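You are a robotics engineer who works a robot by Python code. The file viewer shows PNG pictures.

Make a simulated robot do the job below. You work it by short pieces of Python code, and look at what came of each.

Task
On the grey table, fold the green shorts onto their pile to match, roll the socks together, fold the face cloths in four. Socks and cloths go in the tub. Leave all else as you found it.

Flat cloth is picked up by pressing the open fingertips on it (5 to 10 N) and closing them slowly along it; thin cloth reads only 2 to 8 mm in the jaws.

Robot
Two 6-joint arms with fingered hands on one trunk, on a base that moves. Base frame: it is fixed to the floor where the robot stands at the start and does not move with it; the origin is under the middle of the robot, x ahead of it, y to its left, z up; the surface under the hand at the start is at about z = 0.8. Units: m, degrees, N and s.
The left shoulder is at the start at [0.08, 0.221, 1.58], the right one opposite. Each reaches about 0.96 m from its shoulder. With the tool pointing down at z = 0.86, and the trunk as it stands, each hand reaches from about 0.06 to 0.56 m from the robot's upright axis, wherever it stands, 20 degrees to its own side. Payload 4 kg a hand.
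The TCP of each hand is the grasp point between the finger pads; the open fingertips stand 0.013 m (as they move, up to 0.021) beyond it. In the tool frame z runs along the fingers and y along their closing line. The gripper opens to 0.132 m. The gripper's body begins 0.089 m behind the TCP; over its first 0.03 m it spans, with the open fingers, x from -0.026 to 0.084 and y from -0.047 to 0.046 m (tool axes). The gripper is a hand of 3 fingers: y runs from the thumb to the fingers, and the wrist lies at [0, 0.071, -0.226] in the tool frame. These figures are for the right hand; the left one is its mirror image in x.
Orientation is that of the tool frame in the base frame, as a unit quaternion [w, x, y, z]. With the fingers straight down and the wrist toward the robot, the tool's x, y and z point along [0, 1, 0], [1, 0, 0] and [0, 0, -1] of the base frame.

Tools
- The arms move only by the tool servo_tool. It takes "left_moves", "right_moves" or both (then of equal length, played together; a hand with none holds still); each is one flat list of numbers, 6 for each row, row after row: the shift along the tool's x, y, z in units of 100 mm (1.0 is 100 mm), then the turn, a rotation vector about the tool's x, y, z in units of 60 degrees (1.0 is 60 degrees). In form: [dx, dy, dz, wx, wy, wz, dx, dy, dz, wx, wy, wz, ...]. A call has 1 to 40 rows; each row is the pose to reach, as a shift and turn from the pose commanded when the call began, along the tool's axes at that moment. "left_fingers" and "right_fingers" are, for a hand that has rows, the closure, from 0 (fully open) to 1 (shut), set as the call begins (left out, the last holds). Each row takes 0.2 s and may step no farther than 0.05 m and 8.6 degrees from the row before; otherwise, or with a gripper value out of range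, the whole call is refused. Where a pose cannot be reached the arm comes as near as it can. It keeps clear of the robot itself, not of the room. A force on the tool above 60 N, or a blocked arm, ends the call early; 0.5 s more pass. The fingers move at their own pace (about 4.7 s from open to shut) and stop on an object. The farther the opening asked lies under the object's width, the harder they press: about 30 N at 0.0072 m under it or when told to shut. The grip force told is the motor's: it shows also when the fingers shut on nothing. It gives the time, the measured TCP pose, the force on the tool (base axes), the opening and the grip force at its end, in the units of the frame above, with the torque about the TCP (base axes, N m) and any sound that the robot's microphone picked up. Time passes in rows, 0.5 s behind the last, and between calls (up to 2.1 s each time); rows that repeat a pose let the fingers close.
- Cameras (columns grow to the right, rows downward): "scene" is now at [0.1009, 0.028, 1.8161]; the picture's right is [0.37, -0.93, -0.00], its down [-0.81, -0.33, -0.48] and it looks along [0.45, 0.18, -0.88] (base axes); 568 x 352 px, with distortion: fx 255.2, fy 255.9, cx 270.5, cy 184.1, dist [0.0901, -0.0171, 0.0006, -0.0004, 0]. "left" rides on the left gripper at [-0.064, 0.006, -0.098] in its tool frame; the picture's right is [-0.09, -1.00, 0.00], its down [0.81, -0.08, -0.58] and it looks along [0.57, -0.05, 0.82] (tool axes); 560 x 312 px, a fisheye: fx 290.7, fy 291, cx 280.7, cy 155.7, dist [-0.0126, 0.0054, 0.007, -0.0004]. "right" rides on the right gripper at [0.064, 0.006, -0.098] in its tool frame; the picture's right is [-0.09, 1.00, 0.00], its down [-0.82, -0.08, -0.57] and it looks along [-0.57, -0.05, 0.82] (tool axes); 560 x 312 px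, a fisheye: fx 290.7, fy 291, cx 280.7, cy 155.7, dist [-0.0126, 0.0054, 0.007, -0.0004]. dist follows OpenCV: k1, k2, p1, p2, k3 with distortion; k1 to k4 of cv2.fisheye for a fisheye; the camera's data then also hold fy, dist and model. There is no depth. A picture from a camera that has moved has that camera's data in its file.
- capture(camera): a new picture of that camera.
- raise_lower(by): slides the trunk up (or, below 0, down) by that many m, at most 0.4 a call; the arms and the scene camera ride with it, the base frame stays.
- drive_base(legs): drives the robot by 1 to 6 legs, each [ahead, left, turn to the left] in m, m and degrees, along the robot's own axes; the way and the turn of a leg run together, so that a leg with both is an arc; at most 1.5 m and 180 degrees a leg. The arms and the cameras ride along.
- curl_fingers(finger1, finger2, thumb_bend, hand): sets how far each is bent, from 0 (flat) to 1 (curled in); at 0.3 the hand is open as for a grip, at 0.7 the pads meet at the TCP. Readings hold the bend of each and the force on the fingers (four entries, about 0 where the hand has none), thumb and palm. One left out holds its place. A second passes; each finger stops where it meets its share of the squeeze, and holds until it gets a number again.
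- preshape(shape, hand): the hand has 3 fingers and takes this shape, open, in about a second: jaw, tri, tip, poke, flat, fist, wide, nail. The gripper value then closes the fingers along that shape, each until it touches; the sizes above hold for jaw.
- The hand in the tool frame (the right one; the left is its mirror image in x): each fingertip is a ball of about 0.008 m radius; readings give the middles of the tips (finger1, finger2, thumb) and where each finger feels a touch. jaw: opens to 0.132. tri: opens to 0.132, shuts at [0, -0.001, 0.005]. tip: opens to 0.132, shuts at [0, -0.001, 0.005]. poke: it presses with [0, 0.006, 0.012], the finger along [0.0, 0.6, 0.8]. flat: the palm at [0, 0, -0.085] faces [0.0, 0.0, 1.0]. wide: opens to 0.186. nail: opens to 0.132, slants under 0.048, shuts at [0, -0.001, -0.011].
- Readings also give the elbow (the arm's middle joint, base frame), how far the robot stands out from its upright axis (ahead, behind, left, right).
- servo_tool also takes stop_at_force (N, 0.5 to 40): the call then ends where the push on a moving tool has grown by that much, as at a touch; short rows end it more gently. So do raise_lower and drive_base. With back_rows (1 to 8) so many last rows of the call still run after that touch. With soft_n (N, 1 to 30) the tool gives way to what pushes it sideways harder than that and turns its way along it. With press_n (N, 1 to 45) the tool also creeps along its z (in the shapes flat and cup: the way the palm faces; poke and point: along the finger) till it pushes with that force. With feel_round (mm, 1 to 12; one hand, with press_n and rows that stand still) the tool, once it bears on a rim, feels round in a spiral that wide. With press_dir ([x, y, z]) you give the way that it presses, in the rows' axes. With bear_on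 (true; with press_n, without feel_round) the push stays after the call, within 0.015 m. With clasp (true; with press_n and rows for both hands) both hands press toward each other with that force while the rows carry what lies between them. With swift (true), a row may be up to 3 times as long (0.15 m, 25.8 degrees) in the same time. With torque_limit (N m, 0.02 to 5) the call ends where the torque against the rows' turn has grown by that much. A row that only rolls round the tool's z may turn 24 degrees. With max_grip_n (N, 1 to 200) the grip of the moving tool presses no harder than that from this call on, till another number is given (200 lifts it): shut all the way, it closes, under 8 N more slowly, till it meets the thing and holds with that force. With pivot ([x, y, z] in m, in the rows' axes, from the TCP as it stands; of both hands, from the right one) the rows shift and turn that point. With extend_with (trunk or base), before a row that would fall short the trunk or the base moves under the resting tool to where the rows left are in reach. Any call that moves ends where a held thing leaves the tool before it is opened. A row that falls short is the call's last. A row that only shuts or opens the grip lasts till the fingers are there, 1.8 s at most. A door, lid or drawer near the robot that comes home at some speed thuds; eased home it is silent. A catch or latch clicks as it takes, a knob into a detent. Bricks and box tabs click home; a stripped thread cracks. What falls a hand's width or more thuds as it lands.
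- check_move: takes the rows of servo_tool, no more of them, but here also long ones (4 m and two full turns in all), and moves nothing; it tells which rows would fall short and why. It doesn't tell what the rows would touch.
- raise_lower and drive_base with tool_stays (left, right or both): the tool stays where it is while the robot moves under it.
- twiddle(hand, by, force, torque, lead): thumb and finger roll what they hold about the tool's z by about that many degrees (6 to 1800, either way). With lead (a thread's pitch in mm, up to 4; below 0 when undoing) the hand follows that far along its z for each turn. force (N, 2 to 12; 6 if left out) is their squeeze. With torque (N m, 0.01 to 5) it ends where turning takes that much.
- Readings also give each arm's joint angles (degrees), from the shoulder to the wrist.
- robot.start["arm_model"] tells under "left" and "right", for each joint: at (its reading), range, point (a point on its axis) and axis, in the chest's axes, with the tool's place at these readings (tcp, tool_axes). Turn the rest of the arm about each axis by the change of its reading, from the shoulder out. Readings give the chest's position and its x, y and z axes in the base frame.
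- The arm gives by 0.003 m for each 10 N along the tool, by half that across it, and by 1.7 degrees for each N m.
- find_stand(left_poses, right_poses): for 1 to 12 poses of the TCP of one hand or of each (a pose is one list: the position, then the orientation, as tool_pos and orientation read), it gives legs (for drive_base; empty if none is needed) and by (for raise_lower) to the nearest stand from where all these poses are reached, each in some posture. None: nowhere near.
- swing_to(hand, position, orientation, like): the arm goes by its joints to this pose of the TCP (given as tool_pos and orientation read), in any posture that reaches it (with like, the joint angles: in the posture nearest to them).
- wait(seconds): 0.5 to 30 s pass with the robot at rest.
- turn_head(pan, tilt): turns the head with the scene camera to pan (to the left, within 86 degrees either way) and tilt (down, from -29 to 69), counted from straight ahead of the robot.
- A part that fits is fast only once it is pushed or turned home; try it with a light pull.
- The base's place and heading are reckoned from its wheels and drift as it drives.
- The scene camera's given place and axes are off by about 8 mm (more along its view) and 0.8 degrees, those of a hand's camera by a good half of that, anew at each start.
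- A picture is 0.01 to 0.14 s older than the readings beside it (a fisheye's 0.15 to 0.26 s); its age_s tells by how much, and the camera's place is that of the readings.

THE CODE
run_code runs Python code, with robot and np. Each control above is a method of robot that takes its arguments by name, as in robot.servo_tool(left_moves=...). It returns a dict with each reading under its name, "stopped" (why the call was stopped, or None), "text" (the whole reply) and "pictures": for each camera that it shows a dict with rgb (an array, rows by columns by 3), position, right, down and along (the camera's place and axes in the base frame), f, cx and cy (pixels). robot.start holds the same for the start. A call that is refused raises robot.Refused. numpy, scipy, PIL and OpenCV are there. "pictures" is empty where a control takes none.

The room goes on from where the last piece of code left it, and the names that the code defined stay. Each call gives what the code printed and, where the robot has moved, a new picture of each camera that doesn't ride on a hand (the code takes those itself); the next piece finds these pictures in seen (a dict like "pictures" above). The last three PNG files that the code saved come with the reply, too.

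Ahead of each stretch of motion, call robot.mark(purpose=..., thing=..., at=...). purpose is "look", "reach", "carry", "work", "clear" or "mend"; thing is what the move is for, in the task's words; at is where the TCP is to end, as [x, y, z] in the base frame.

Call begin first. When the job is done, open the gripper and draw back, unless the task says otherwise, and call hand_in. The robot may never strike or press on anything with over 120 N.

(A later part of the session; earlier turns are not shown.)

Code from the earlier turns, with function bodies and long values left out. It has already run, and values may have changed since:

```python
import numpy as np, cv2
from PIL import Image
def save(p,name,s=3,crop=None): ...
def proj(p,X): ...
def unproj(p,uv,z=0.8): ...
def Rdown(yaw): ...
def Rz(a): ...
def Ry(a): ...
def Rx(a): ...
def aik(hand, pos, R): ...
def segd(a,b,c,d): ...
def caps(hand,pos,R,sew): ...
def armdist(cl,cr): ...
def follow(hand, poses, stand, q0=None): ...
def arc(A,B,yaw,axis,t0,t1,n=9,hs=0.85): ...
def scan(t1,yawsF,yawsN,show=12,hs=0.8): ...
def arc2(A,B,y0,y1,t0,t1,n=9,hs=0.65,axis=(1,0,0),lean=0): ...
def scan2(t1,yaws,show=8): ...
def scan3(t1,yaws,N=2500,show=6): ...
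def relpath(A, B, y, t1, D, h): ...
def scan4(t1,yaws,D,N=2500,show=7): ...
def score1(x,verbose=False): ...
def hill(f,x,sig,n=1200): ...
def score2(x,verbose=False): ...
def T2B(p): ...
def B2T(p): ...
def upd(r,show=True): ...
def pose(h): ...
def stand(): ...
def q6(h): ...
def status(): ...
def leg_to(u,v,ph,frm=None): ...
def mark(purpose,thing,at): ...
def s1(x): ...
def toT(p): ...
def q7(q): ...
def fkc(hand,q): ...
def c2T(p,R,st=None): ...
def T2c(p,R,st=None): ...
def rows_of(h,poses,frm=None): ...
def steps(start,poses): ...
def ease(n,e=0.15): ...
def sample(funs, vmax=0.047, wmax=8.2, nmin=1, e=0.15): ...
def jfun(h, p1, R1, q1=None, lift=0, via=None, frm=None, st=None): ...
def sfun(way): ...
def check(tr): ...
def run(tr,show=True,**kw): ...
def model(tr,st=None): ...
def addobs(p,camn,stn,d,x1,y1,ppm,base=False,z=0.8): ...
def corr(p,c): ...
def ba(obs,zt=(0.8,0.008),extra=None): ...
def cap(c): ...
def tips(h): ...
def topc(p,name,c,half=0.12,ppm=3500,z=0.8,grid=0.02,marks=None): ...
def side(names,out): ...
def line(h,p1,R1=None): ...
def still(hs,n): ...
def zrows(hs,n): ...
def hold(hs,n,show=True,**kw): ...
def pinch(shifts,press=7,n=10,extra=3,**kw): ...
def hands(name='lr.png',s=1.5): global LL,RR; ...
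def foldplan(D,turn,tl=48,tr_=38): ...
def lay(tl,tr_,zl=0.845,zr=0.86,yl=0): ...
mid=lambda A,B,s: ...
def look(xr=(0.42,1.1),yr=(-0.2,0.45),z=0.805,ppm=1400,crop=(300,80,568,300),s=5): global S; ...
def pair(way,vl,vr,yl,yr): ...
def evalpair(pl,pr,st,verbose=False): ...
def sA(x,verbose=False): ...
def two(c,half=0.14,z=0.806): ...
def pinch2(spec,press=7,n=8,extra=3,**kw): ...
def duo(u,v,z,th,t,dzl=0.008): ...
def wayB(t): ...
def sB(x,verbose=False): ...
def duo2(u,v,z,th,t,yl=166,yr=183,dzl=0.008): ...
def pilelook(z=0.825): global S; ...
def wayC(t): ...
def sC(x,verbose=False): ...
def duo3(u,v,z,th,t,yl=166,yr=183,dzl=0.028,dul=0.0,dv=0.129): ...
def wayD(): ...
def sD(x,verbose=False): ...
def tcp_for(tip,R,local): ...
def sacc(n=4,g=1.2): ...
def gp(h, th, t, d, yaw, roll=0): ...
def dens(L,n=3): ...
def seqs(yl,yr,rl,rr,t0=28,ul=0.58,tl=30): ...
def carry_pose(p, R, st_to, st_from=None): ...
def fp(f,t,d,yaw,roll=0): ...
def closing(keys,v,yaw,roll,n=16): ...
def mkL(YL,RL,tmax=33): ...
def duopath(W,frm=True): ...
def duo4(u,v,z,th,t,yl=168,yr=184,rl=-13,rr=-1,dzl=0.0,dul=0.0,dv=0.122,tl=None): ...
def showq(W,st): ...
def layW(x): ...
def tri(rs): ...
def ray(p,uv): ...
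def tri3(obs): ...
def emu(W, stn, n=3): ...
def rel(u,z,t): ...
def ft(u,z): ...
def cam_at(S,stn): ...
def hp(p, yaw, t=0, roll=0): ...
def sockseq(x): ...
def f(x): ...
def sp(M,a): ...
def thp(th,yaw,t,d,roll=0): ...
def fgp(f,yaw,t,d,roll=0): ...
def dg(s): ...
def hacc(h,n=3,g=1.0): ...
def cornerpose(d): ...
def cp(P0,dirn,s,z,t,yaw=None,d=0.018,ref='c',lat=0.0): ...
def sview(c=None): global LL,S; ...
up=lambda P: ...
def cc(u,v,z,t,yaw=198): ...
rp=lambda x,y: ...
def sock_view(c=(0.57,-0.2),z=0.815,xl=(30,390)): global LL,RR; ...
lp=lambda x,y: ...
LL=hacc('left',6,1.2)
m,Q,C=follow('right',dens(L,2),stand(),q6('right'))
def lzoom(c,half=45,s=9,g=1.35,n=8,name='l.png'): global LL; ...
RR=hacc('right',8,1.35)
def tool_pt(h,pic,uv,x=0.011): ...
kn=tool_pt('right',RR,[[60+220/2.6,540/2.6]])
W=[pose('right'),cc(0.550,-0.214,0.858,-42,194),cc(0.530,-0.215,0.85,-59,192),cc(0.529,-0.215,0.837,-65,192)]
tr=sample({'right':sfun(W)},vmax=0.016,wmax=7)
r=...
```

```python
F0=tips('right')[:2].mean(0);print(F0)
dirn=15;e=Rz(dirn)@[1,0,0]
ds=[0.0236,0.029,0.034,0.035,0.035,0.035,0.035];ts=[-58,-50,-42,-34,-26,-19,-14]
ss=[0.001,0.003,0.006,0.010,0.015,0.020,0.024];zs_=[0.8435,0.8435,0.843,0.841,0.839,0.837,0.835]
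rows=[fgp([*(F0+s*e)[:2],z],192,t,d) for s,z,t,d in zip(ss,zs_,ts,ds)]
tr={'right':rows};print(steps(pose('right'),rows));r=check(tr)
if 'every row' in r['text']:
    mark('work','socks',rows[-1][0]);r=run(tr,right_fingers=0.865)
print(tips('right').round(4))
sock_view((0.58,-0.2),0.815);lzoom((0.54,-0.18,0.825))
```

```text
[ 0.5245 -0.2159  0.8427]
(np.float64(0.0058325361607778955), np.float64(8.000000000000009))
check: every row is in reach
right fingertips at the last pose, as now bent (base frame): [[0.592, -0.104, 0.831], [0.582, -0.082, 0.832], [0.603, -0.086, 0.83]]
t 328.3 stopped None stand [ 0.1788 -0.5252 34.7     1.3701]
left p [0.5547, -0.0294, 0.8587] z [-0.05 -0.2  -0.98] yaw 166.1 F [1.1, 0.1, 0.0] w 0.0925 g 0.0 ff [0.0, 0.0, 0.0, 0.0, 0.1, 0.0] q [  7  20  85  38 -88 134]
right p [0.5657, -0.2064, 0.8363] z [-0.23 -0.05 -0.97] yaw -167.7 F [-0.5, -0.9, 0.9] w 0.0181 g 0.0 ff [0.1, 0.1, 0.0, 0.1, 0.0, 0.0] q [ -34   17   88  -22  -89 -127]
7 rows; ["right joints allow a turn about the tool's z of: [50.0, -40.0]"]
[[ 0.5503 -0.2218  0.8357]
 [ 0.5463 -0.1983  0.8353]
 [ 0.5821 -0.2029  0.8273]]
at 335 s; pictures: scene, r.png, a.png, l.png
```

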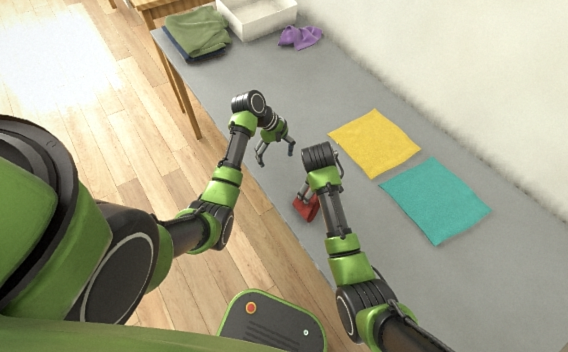

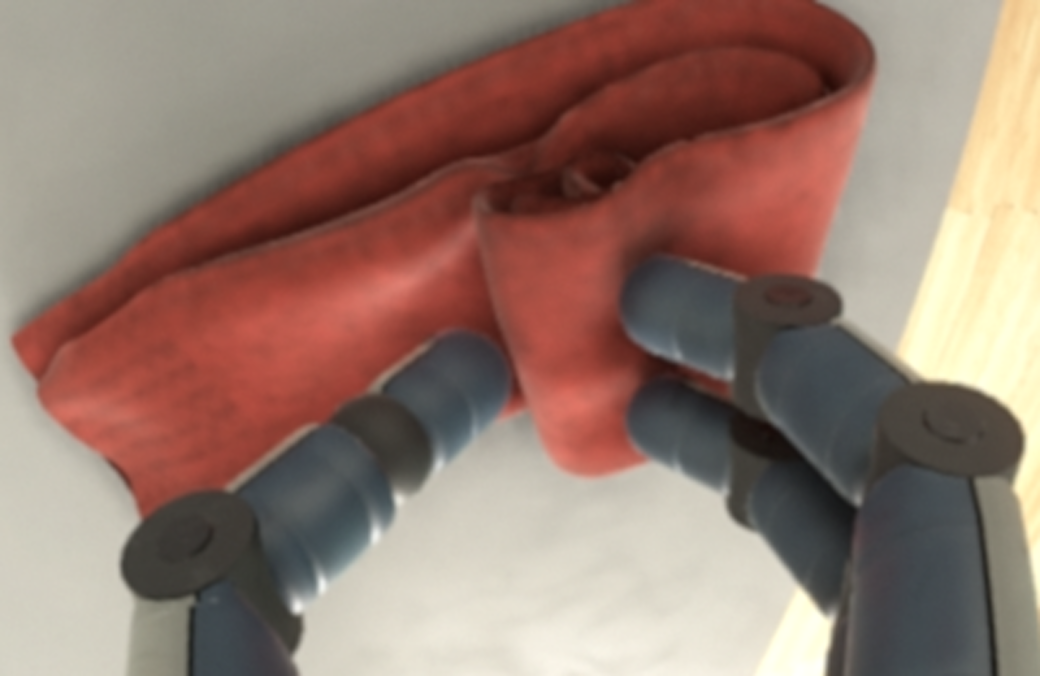

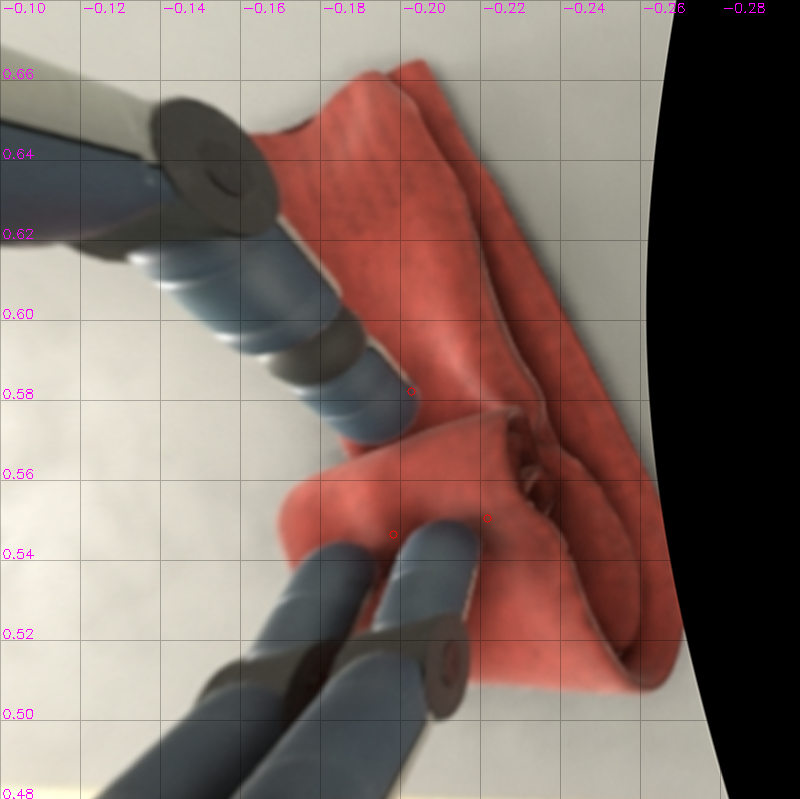

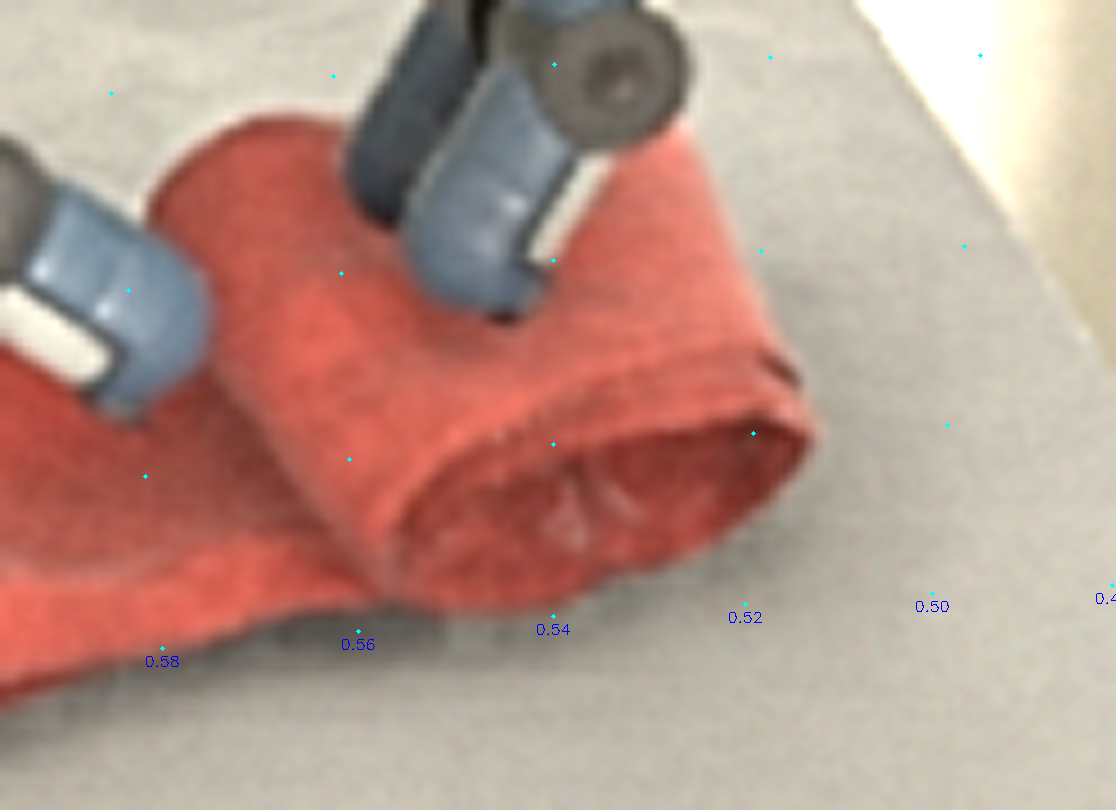

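```python
lzoom((0.538,-0.18,0.818),half=28,s=14,g=1.7,n=12)
RR=hacc('right',12,1.7);im=RR['rgb'][40:105,230:330];im=cv2.resize(im,None,fx=12,fy=12,interpolation=cv2.INTER_CUBIC);bl=cv2.GaussianBlur(im,(0,0),14);Image.fromarray(cv2.addWeighted(im,1.9,bl,-0.9,0)).save('r.png')
```

```text
at 338 s; pictures: l.png, r.png
```

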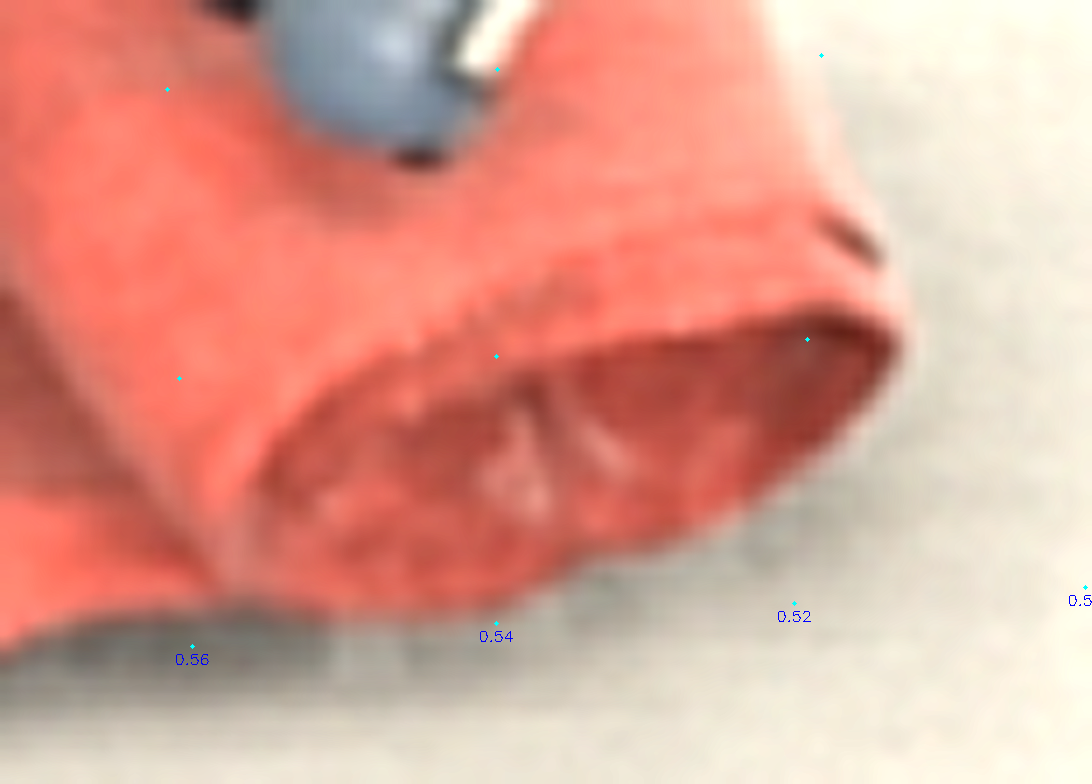

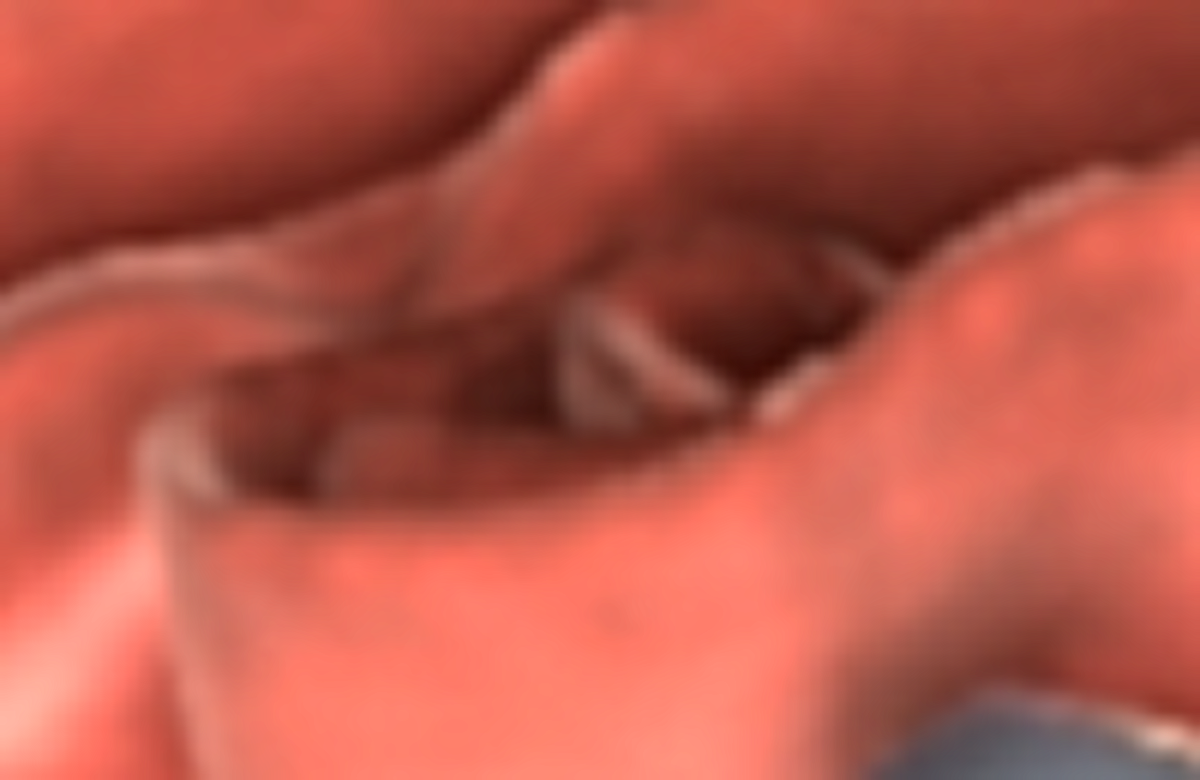

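```python
F0=tips('right')[:2].mean(0);print(F0)
e=Rz(17)@[1,0,0]
ss=[0.004,0.011,0.019,0.027,0.034,0.039];zs_=[0.835,0.8345,0.834,0.833,0.8315,0.830];ts=[-11,-7,-3,0,2,3];ys=[193,195,197,198,199,200]
rows=[fgp([*(F0+s*e)[:2],z],y,t,0.035) for s,z,t,y in zip(ss,zs_,ts,ys)]
tr={'right':rows};r=check(tr)
if 'every row' in r['text']:
    mark('work','socks',rows[-1][0]);r=run(tr)
print(tips('right').round(4))
sock_view((0.60,-0.2),0.815);lzoom((0.56,-0.18,0.825))
```

```text
[ 0.5483 -0.21    0.8355]
check: every row is in reach
right fingertips at the last pose, as now bent (base frame): [[0.619, -0.088, 0.83], [0.608, -0.067, 0.83], [0.644, -0.059, 0.832]]
t 339.9 stopped None stand [ 0.1788 -0.5252 34.7     1.37  ]
left p [0.5549, -0.0294, 0.8587] z [-0.05 -0.2  -0.98] yaw 166.1 F [1.0, 0.1, 0.0] w 0.0925 g 0.0 ff [0.0, 0.0, 0.1, 0.0, 0.0, 0.0] q [  7  20  85  38 -88 134]
right p [0.6017, -0.1924, 0.8356] z [ 0.04  0.02 -1.  ] yaw -159.9 F [0.4, -0.6, 0.1] w 0.0179 g 0.1 ff [0.1, 0.0, 0.0, 0.0, 0.1, 0.1] q [ -36   14   90  -33  -76 -129]
6 rows; ["right joints allow a turn about the tool's z of: [70.0, -30.0]"]
[[ 0.5899 -0.2094  0.8305]
 [ 0.5823 -0.1866  0.8297]
 [ 0.6192 -0.1861  0.8318]]
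at 341 s; pictures: scene, r.png, a.png, l.png
```

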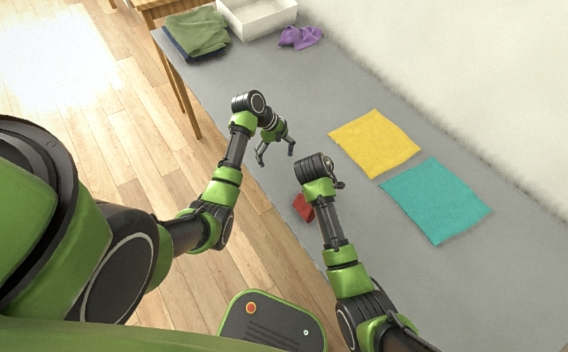

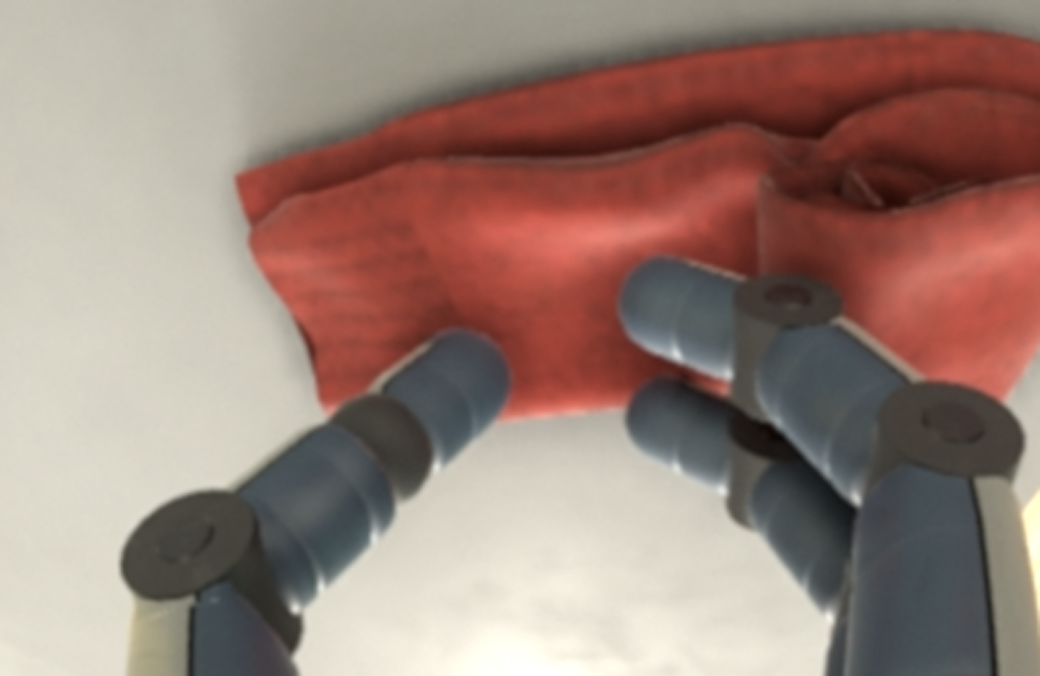

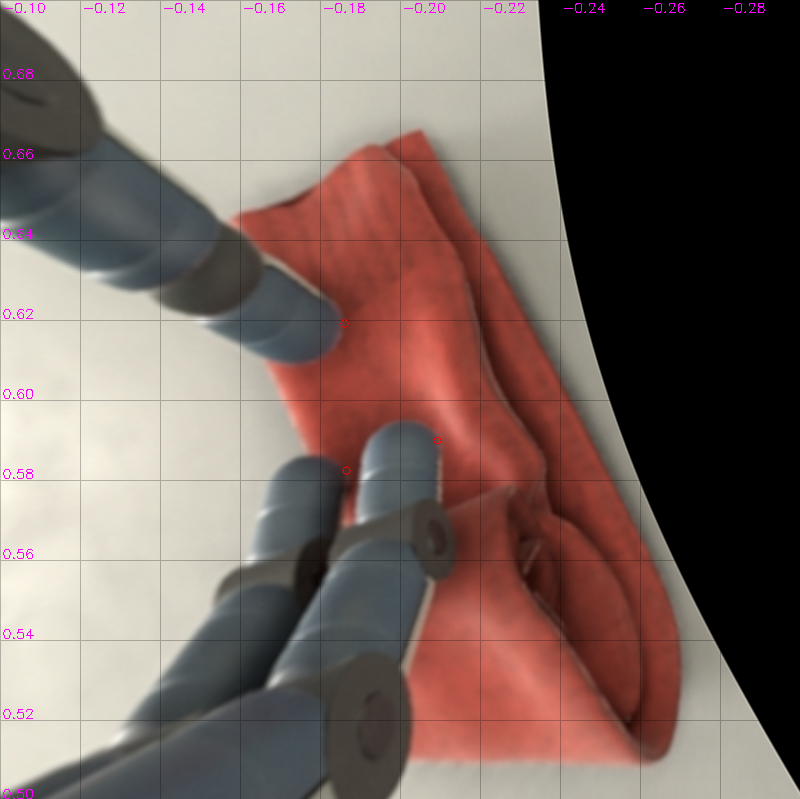

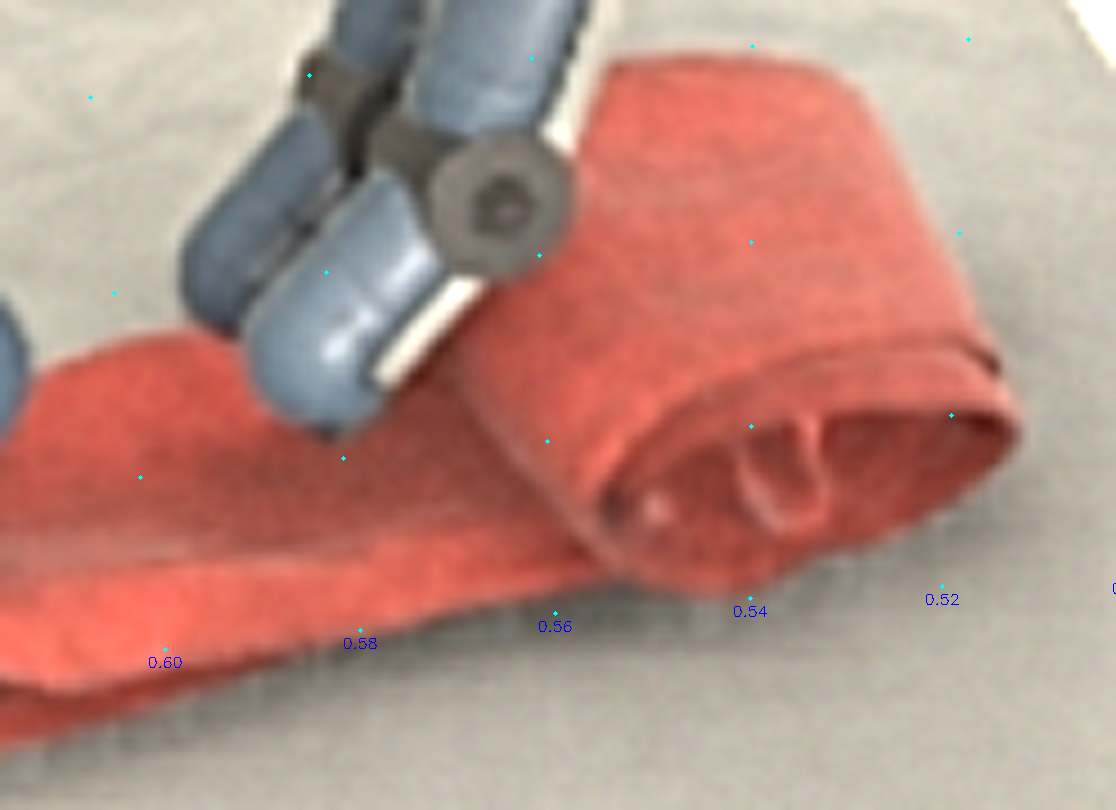

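```python
TH=np.array([0.531,-0.221,0.816]);YW=190
Gs=thp(TH,YW,11,0.040)
W=[pose('right'),cc(0.592,-0.195,0.853,3,198),cc(0.545,-0.213,0.858,8,193),thp(TH+[-0.001,0,0.026],YW,11,0.04),Gs]
trA=sample({'right':sfun(W)},vmax=0.02,wmax=7);model(trA);r=check(trA)
rowsB=[thp(TH,YW,t,d) for t,d in [(12.5,0.0344),(15,0.029),(19,0.0232),(23,0.0185),(24,0.0178),(24,0.0178)]]
FL=[rowsB[-1],cc(0.535,-0.220,0.838,10,192),cc(0.555,-0.214,0.856,-15,196),cc(0.565,-0.21,0.858,-40,201),cc(0.555,-0.213,0.848,-58,204),cc(0.543,-0.217,0.835,-65,205)]
allr=trA['right']+rowsB+dens(FL,3)[1:]
m,Q,C=follow('right',allr,stand(),q6('right'));print(m,len(allr));print(np.round(Q[::3]).astype(int))
r=robot.check_move(right_moves=rows_of('right',allr[-40:]));print(r['text'][:600])
```

```text
right 8 margin 26.8 (array([ -51.,    6.,   91.,  -49.,  -88., -129.]), array([ -36.,   15.,   99.,  -33.,  -78., -107.])) zmin 0.816
check: every row is in reach
right fingertips at the last pose, as now bent (base frame): [[0.535, -0.135, 0.807], [0.526, -0.113, 0.807], [0.563, -0.111, 0.815]]
-99 29
Traceback (most recent call last):
  File "code147", line 8, in <module>
    m,Q,C=follow('right',allr,stand(),q6('right'));print(m,len(allr));print(np.round(Q[::3]).astype(int))
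                                                                                     ~^^^^^
TypeError: 'NoneType' object is not subscriptable
at 341 s; pictures: scene
```

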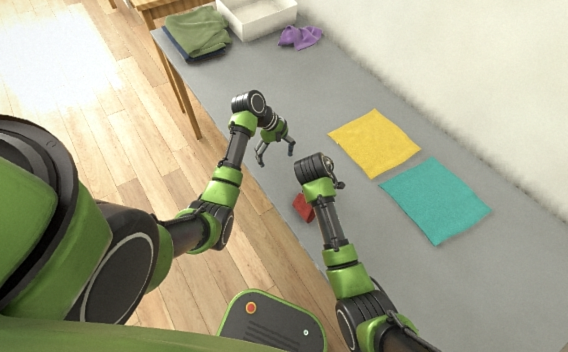

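```python
for du,tt,yw in [(0,-60,205),(-0.012,-62,203),(-0.015,-65,200),(-0.02,-65,205)]:
    FL=[rowsB[-1],cc(0.533,-0.220,0.838,10,192),cc(0.55+du/2,-0.214,0.856,-15,195),cc(0.562+du,-0.21,0.858,-38,yw-4),cc(0.553+du,-0.213,0.848,tt+7,yw-1),cc(0.543+du,-0.217,0.835,tt,yw)]
    allr=trA['right']+rowsB+dens(FL,3)[1:]
    m,Q,C=follow('right',allr,stand(),q6('right'));print(du,tt,yw,m,None if Q is None else np.round(Q[-4:]).astype(int).tolist())
    r=robot.check_move(right_moves=rows_of('right',allr[-40:]));print(r['text'].split('right fingertips')[0][:400])
```

```text
0 -60 205 12.068846036869992 [[-24, 38, 50, 7, -98, -145], [-23, 39, 46, 9, -97, -146], [-23, 41, 40, 10, -96, -147], [-23, 43, 34, 11, -94, -148]]
every row is in reach

-0.012 -62 203 12.867707856694885 [[-24, 37, 50, 9, -99, -143], [-24, 38, 46, 10, -98, -144], [-24, 40, 41, 11, -97, -145], [-23, 42, 35, 12, -95, -146]]
every row is in reach

-0.015 -65 200 8.614061730494445 [[-23, 37, 48, 11, -99, -141], [-23, 39, 43, 13, -98, -142], [-23, 41, 38, 14, -97, -143], [-22, 44, 31, 15, -95, -144]]
every row is in reach

-0.02 -65 205 2.071566651667723 [[-24, 39, 45, 10, -99, -145], [-24, 41, 40, 11, -98, -146], [-24, 43, 34, 13, -96, -147], [-24, 47, 24, 14, -92, -148]]
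every row is in reach
at 341 s; pictures: scene
```

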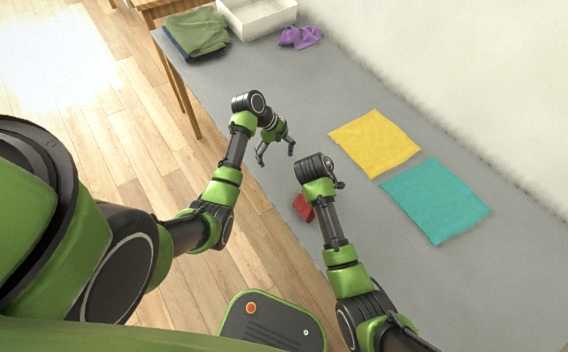

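```python
mark('reach','socks',Gs[0])
r=run(trA,right_fingers=0.822)
print(tips('right').round(4))
lzoom((0.53,-0.18,0.825),name='l0.png')
r=run({'right':rowsB},right_fingers=1.0,max_grip_n=15)
print(tips('right').round(4))
RR=hacc('right',3,1.2);save(RR,'r.png',2.6,(60,0,460,260));lzoom((0.53,-0.18,0.825))
```

```text
t 343.4 stopped None stand [ 0.1788 -0.5252 34.7     1.3702]
left p [0.5545, -0.0297, 0.859] z [-0.05 -0.2  -0.98] yaw 166.1 F [1.3, 0.3, 0.0] w 0.0925 g 0.0 ff [0.0, 0.0, 0.1, 0.0, 0.1, 0.0] q [  7  20  85  38 -88 134]
right p [0.511, -0.2241, 0.8185] z [ 0.19  0.04 -0.98] yaw -169.9 F [0.1, 0.2, 5.6] w 0.0232 g 0.1 ff [0.0, 0.0, 0.1, 0.0, 0.0, 0.0] q [ -51    6   95  -49  -86 -107]
8 rows; ["right joints allow a turn about the tool's z of: [50.0, -60.0]"]
[[ 0.4958 -0.2389  0.8098]
 [ 0.4916 -0.2158  0.8103]
 [ 0.5324 -0.2198  0.8188]]
t 345.2 stopped None stand [ 0.1788 -0.5252 34.7     1.3701]
left p [0.5548, -0.0295, 0.8589] z [-0.05 -0.2  -0.98] yaw 166.1 F [1.2, 0.4, 0.0] w 0.0925 g 0.0 ff [0.0, 0.1, 0.0, 0.0, 0.0, 0.1] q [  7  20  85  38 -88 134]
right p [0.5214, -0.2226, 0.8142] z [ 0.41  0.07 -0.91] yaw -170.4 F [0.8, -0.5, 3.3] w 0.0048 g 15.0 ff [0.1, 0.1, 0.0, 0.0, 0.1, 0.1] q [-56   5  90 -64 -84 -98]
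6 rows; ["right joints allow a turn about the tool's z of: [50.0, -60.0]"]
[[ 0.5261 -0.2332  0.8111]
 [ 0.5216 -0.2104  0.81  ]
 [ 0.5377 -0.2198  0.8181]]
at 346 s; pictures: scene, l0.png, r.png, l.png
```

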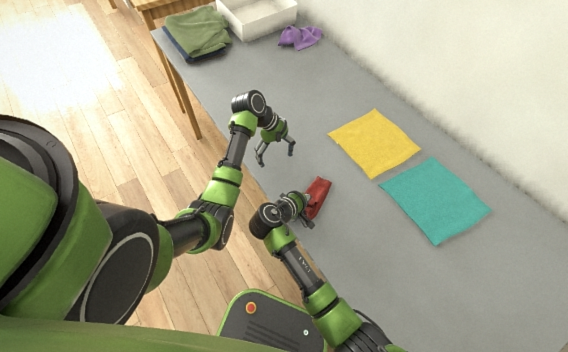

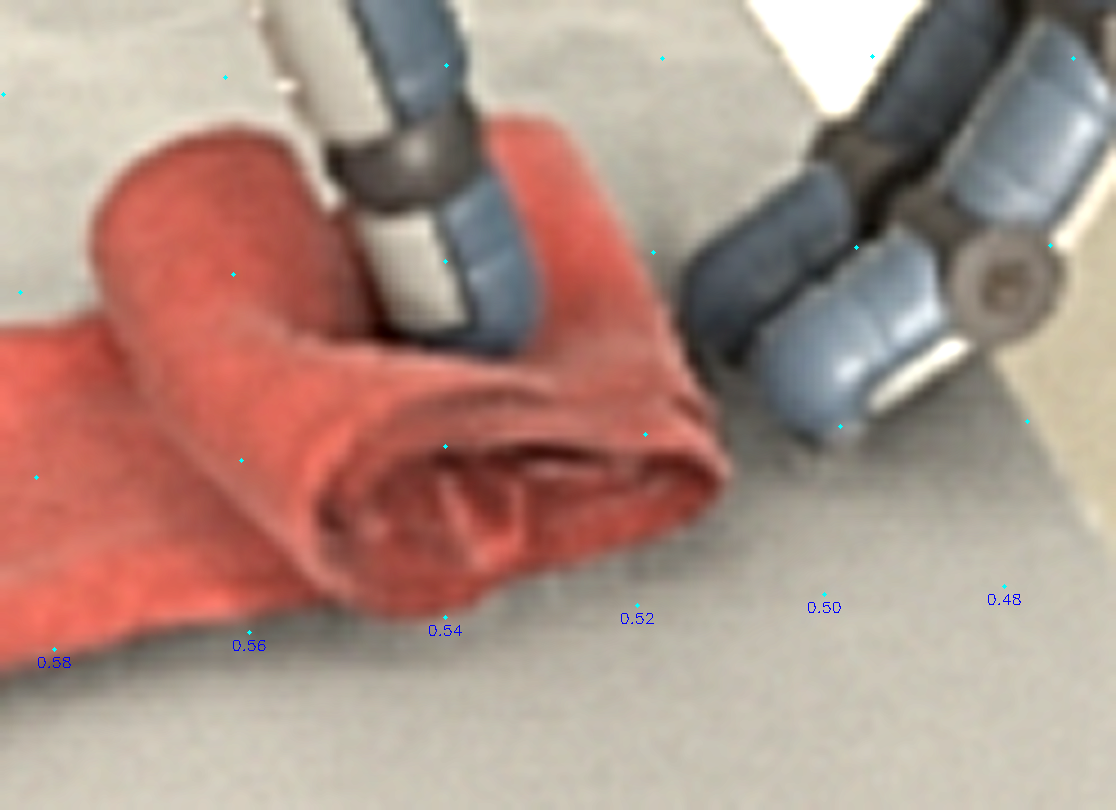

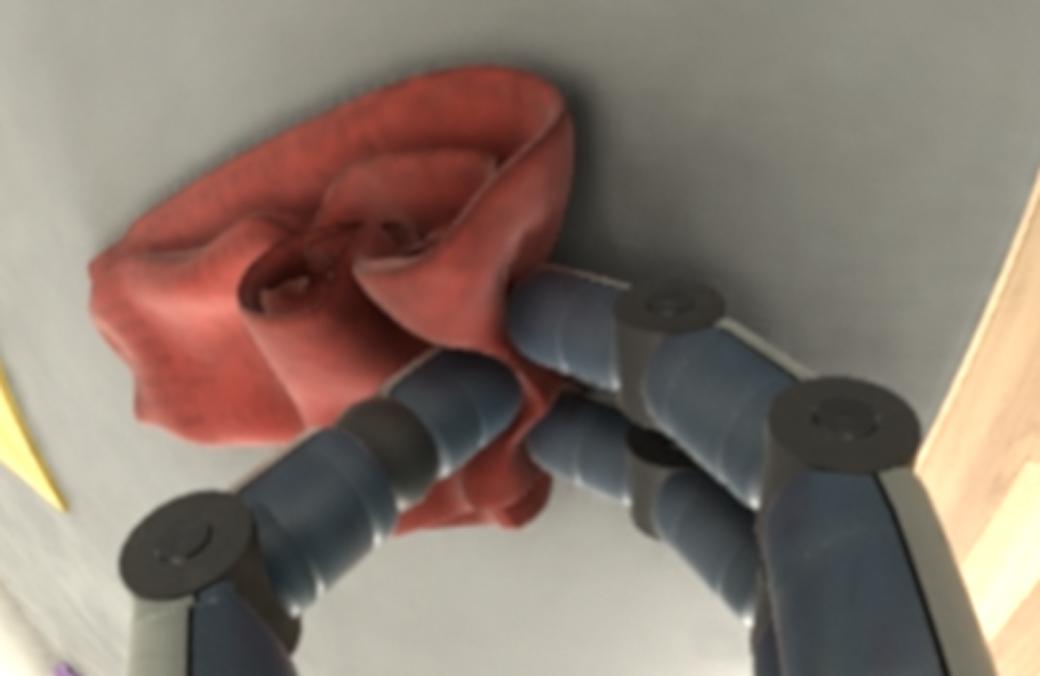

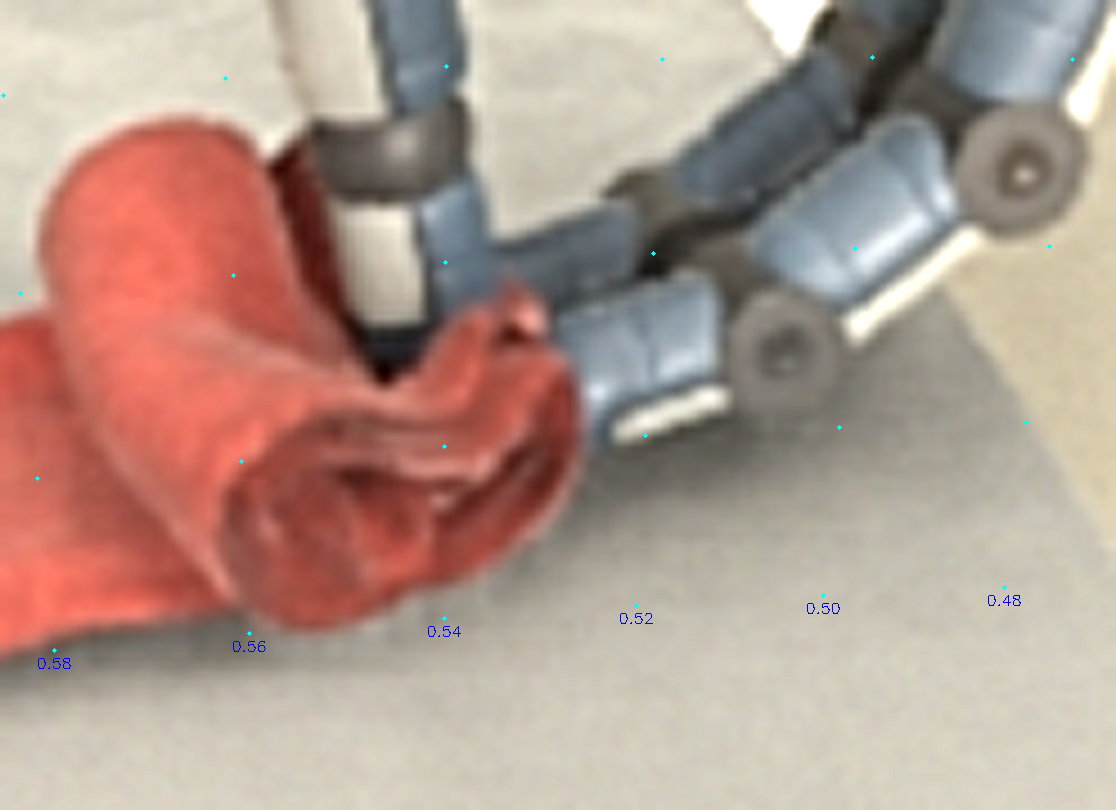

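```python
W=[pose('right'),cc(0.537,-0.220,0.836,12,192),cc(0.549,-0.215,0.854,-13,195),cc(0.552,-0.212,0.858,-40,199)]
tr=sample({'right':sfun(W)},vmax=0.014,wmax=7.5);r=check(tr)
if 'every row' in r['text']:
    mark('work','socks',W[-1][0]);r=run(tr)
RR=hacc('right',3,1.2);save(RR,'r.png',2.6,(60,0,460,260));lzoom((0.54,-0.18,0.835),half=55,s=8)
```

```text
check: every row is in reach
right fingertips at the last pose, as now bent (base frame): [[0.591, -0.108, 0.856], [0.578, -0.087, 0.858], [0.595, -0.091, 0.847]]
t 348.0 stopped None stand [ 0.1788 -0.5252 34.7     1.37  ]
left p [0.5549, -0.0293, 0.8587] z [-0.05 -0.2  -0.98] yaw 166.1 F [1.3, 0.4, -0.1] w 0.0925 g 0.1 ff [0.1, 0.0, 0.0, 0.1, 0.0, 0.0] q [  7  20  86  38 -88 134]
right p [0.5548, -0.2113, 0.8603] z [-0.61 -0.21 -0.76] yaw -161.0 F [-0.9, -0.6, 1.7] w 0.0029 g 14.7 ff [0.1, 0.1, 0.0, 0.1, 0.0, 0.0] q [ -26   28   72    0 -101 -138]
10 rows; ["right joints allow a turn about the tool's z of: [40.0, -40.0]"]
at 348 s; pictures: scene, r.png, l.png
```

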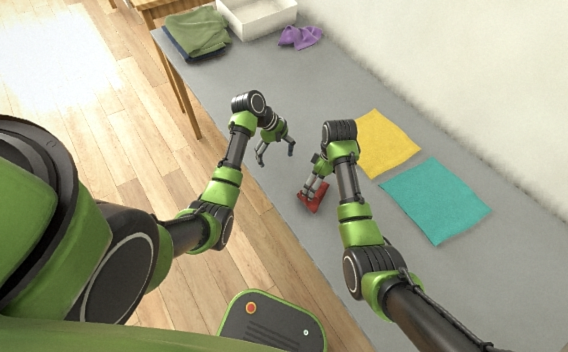

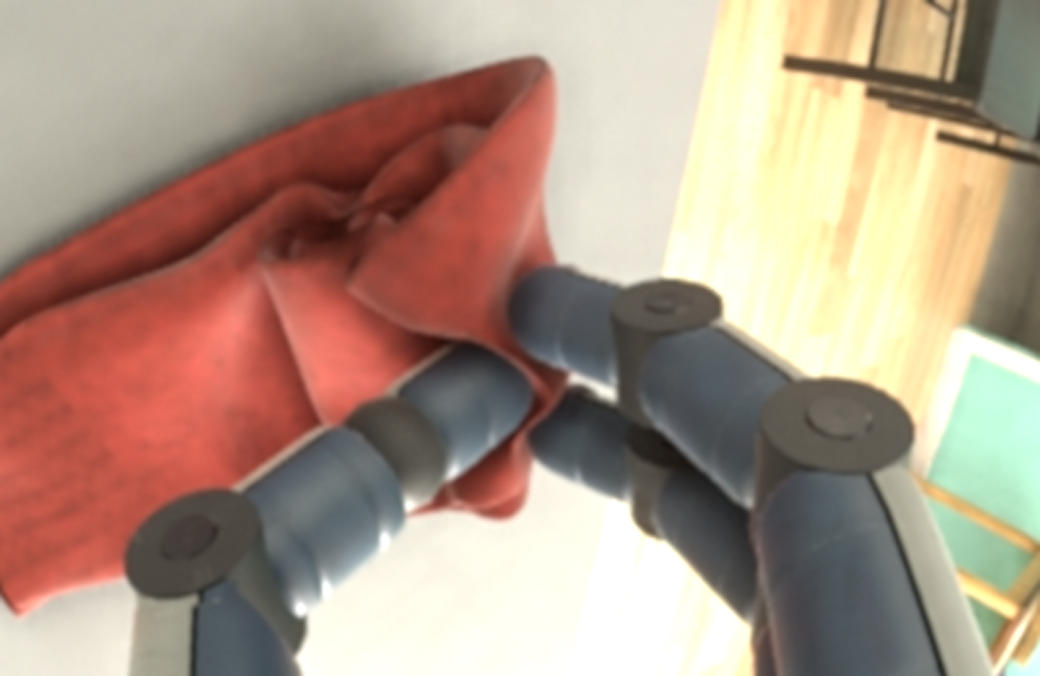

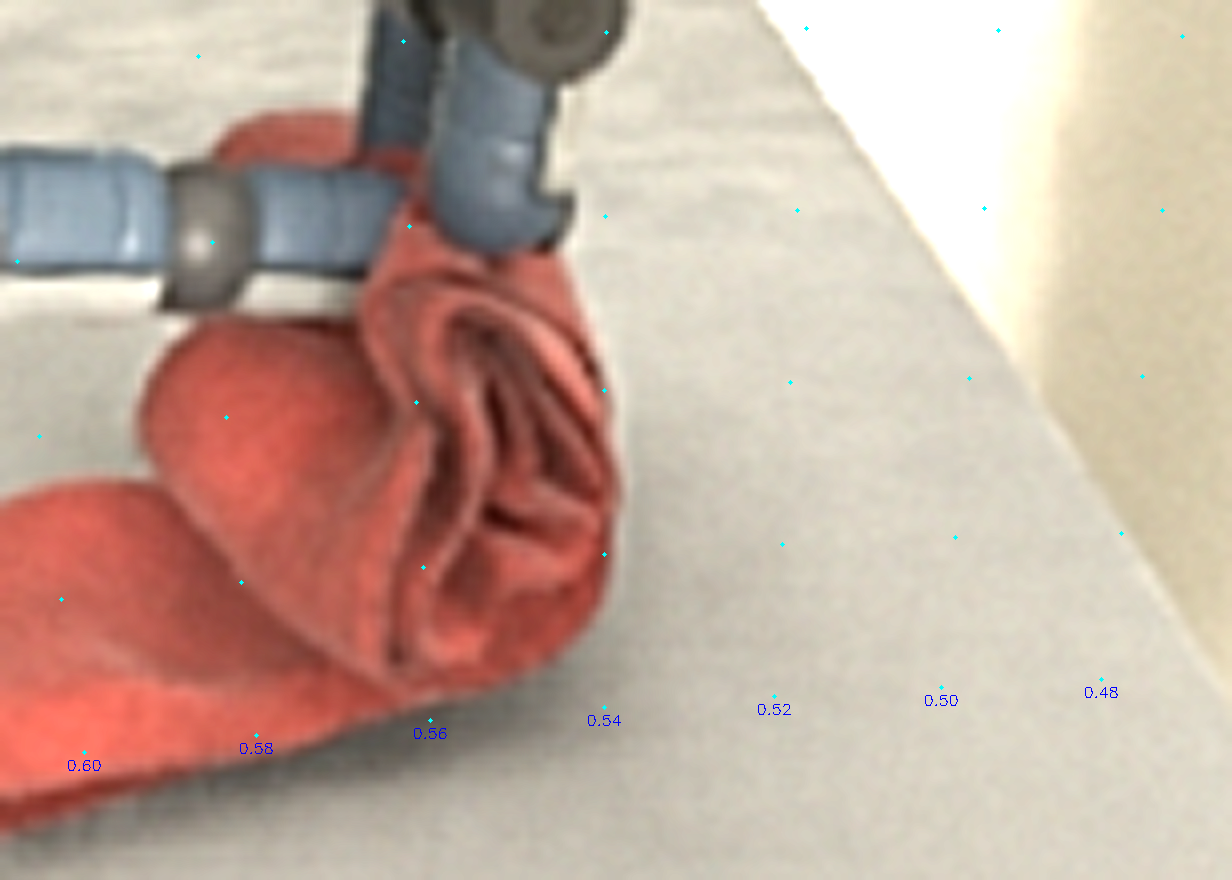

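```python
def l_uv(px,c,half=55,s=8):
    uv=proj(LL,np.array([c]))[0];x,y=int(uv[0]),int(uv[1]);x1=min(560,x+int(half*1.4));y1=min(312,y+half)
    return [[x1-0.5-px[0]/s,y1-0.5-px[1]/s]]
r_uv=lambda px:[[60+px[0]/2.6,px[1]/2.6]]
print('core front right',tri3([(LL,l_uv((140,410),(0.54,-0.18,0.835))),(RR,r_uv((262,262)))]))
print('upper right',tri3([(LL,l_uv((215,165),(0.54,-0.18,0.835))),(RR,r_uv((350,290)))]))
print('cuff left corner',unproj(RR,r_uv((18,612)),0.809))
sock_view((0.58,-0.2),0.808)
```

```text
core front right (array([ 0.5921, -0.2226,  0.8234]), [0.0006, 0.0006])
upper right (array([ 0.5843, -0.2257,  0.8521]), [0.0036, 0.0036])
cuff left corner [[ 0.6432 -0.1527  0.809 ]]
at 348 s; pictures: l.png, r.png, a.png
```

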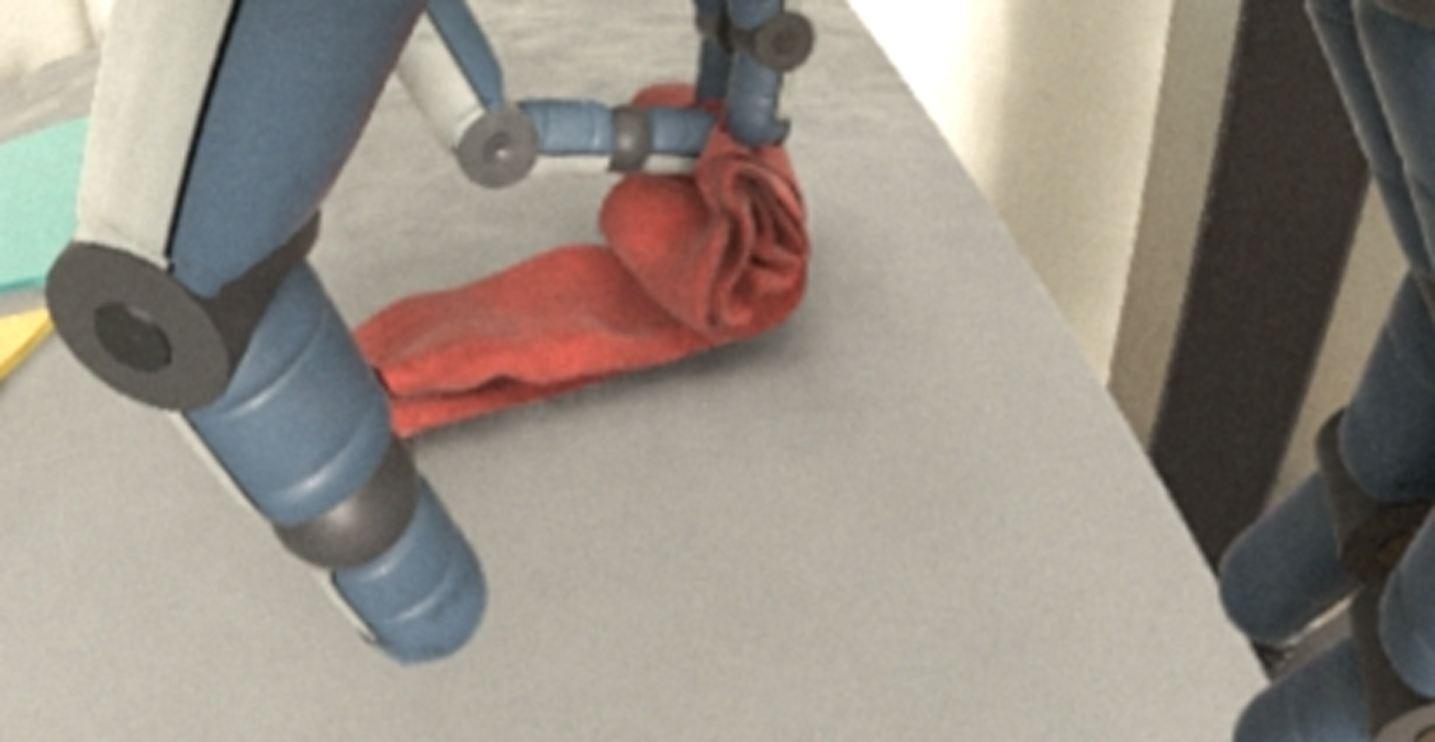

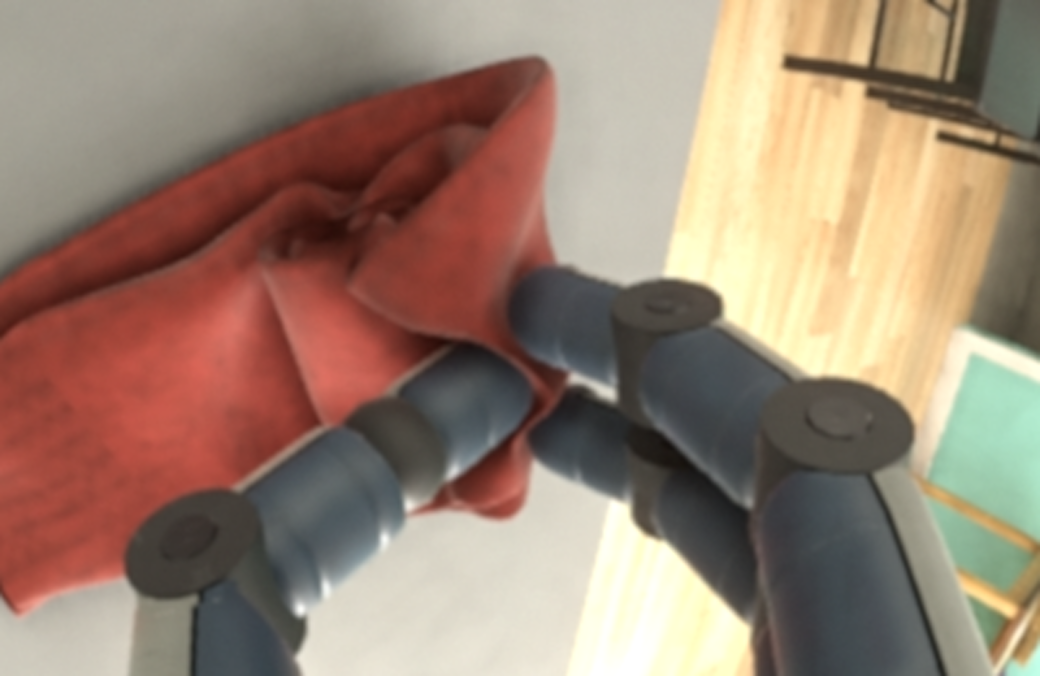

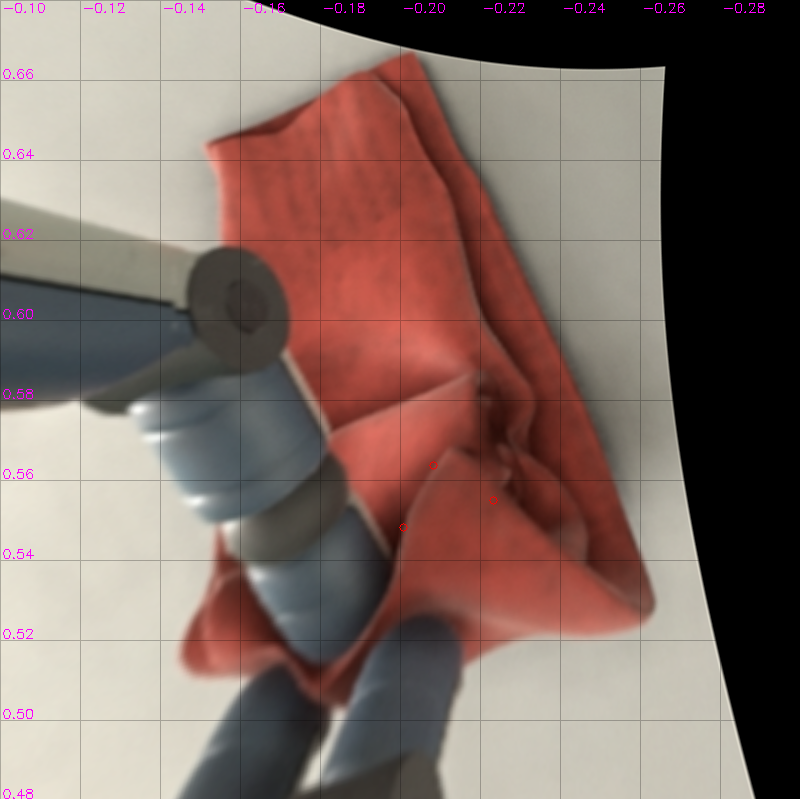

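```python
W=[pose('right'),cc(0.570,-0.206,0.857,-44,203),cc(0.588,-0.199,0.852,-47,207)]
tr=sample({'right':sfun(W)},vmax=0.009,wmax=7.5);model(tr);r=check(tr)
if 'every row' in r['text']:
    mark('work','socks',W[-1][0]);r=run(tr)
sock_view((0.60,-0.2),0.808);lzoom((0.57,-0.18,0.835),half=55,s=8)
```

```text
right 5 margin 15.6 (array([ -25.,   31.,   47.,    1.,  -99., -149.]), array([ -23.,   41.,   67.,    4.,  -94., -141.])) zmin 0.855
check: every row is in reach
right fingertips at the last pose, as now bent (base frame): [[0.624, -0.087, 0.851], [0.609, -0.068, 0.852], [0.625, -0.071, 0.843]]
t 350.0 stopped None stand [ 0.1788 -0.5252 34.7     1.37  ]
left p [0.5547, -0.0295, 0.8588] z [-0.05 -0.2  -0.98] yaw 166.1 F [1.7, 0.4, 0.2] w 0.0925 g 0.0 ff [0.1, 0.0, 0.1, 0.0, 0.0, 0.1] q [  7  20  86  38 -88 134]
right p [0.5911, -0.1972, 0.8556] z [-0.65 -0.33 -0.69] yaw -152.9 F [-1.4, -1.0, 1.7] w 0.0029 g 14.9 ff [0.0, 0.0, 0.0, 0.1, 0.0, 0.1] q [ -23   39   50    4  -95 -149]
5 rows; ["right joints allow a turn about the tool's z of: [40.0, -20.0]"]
at 350 s; pictures: scene, r.png, a.png, l.png
```

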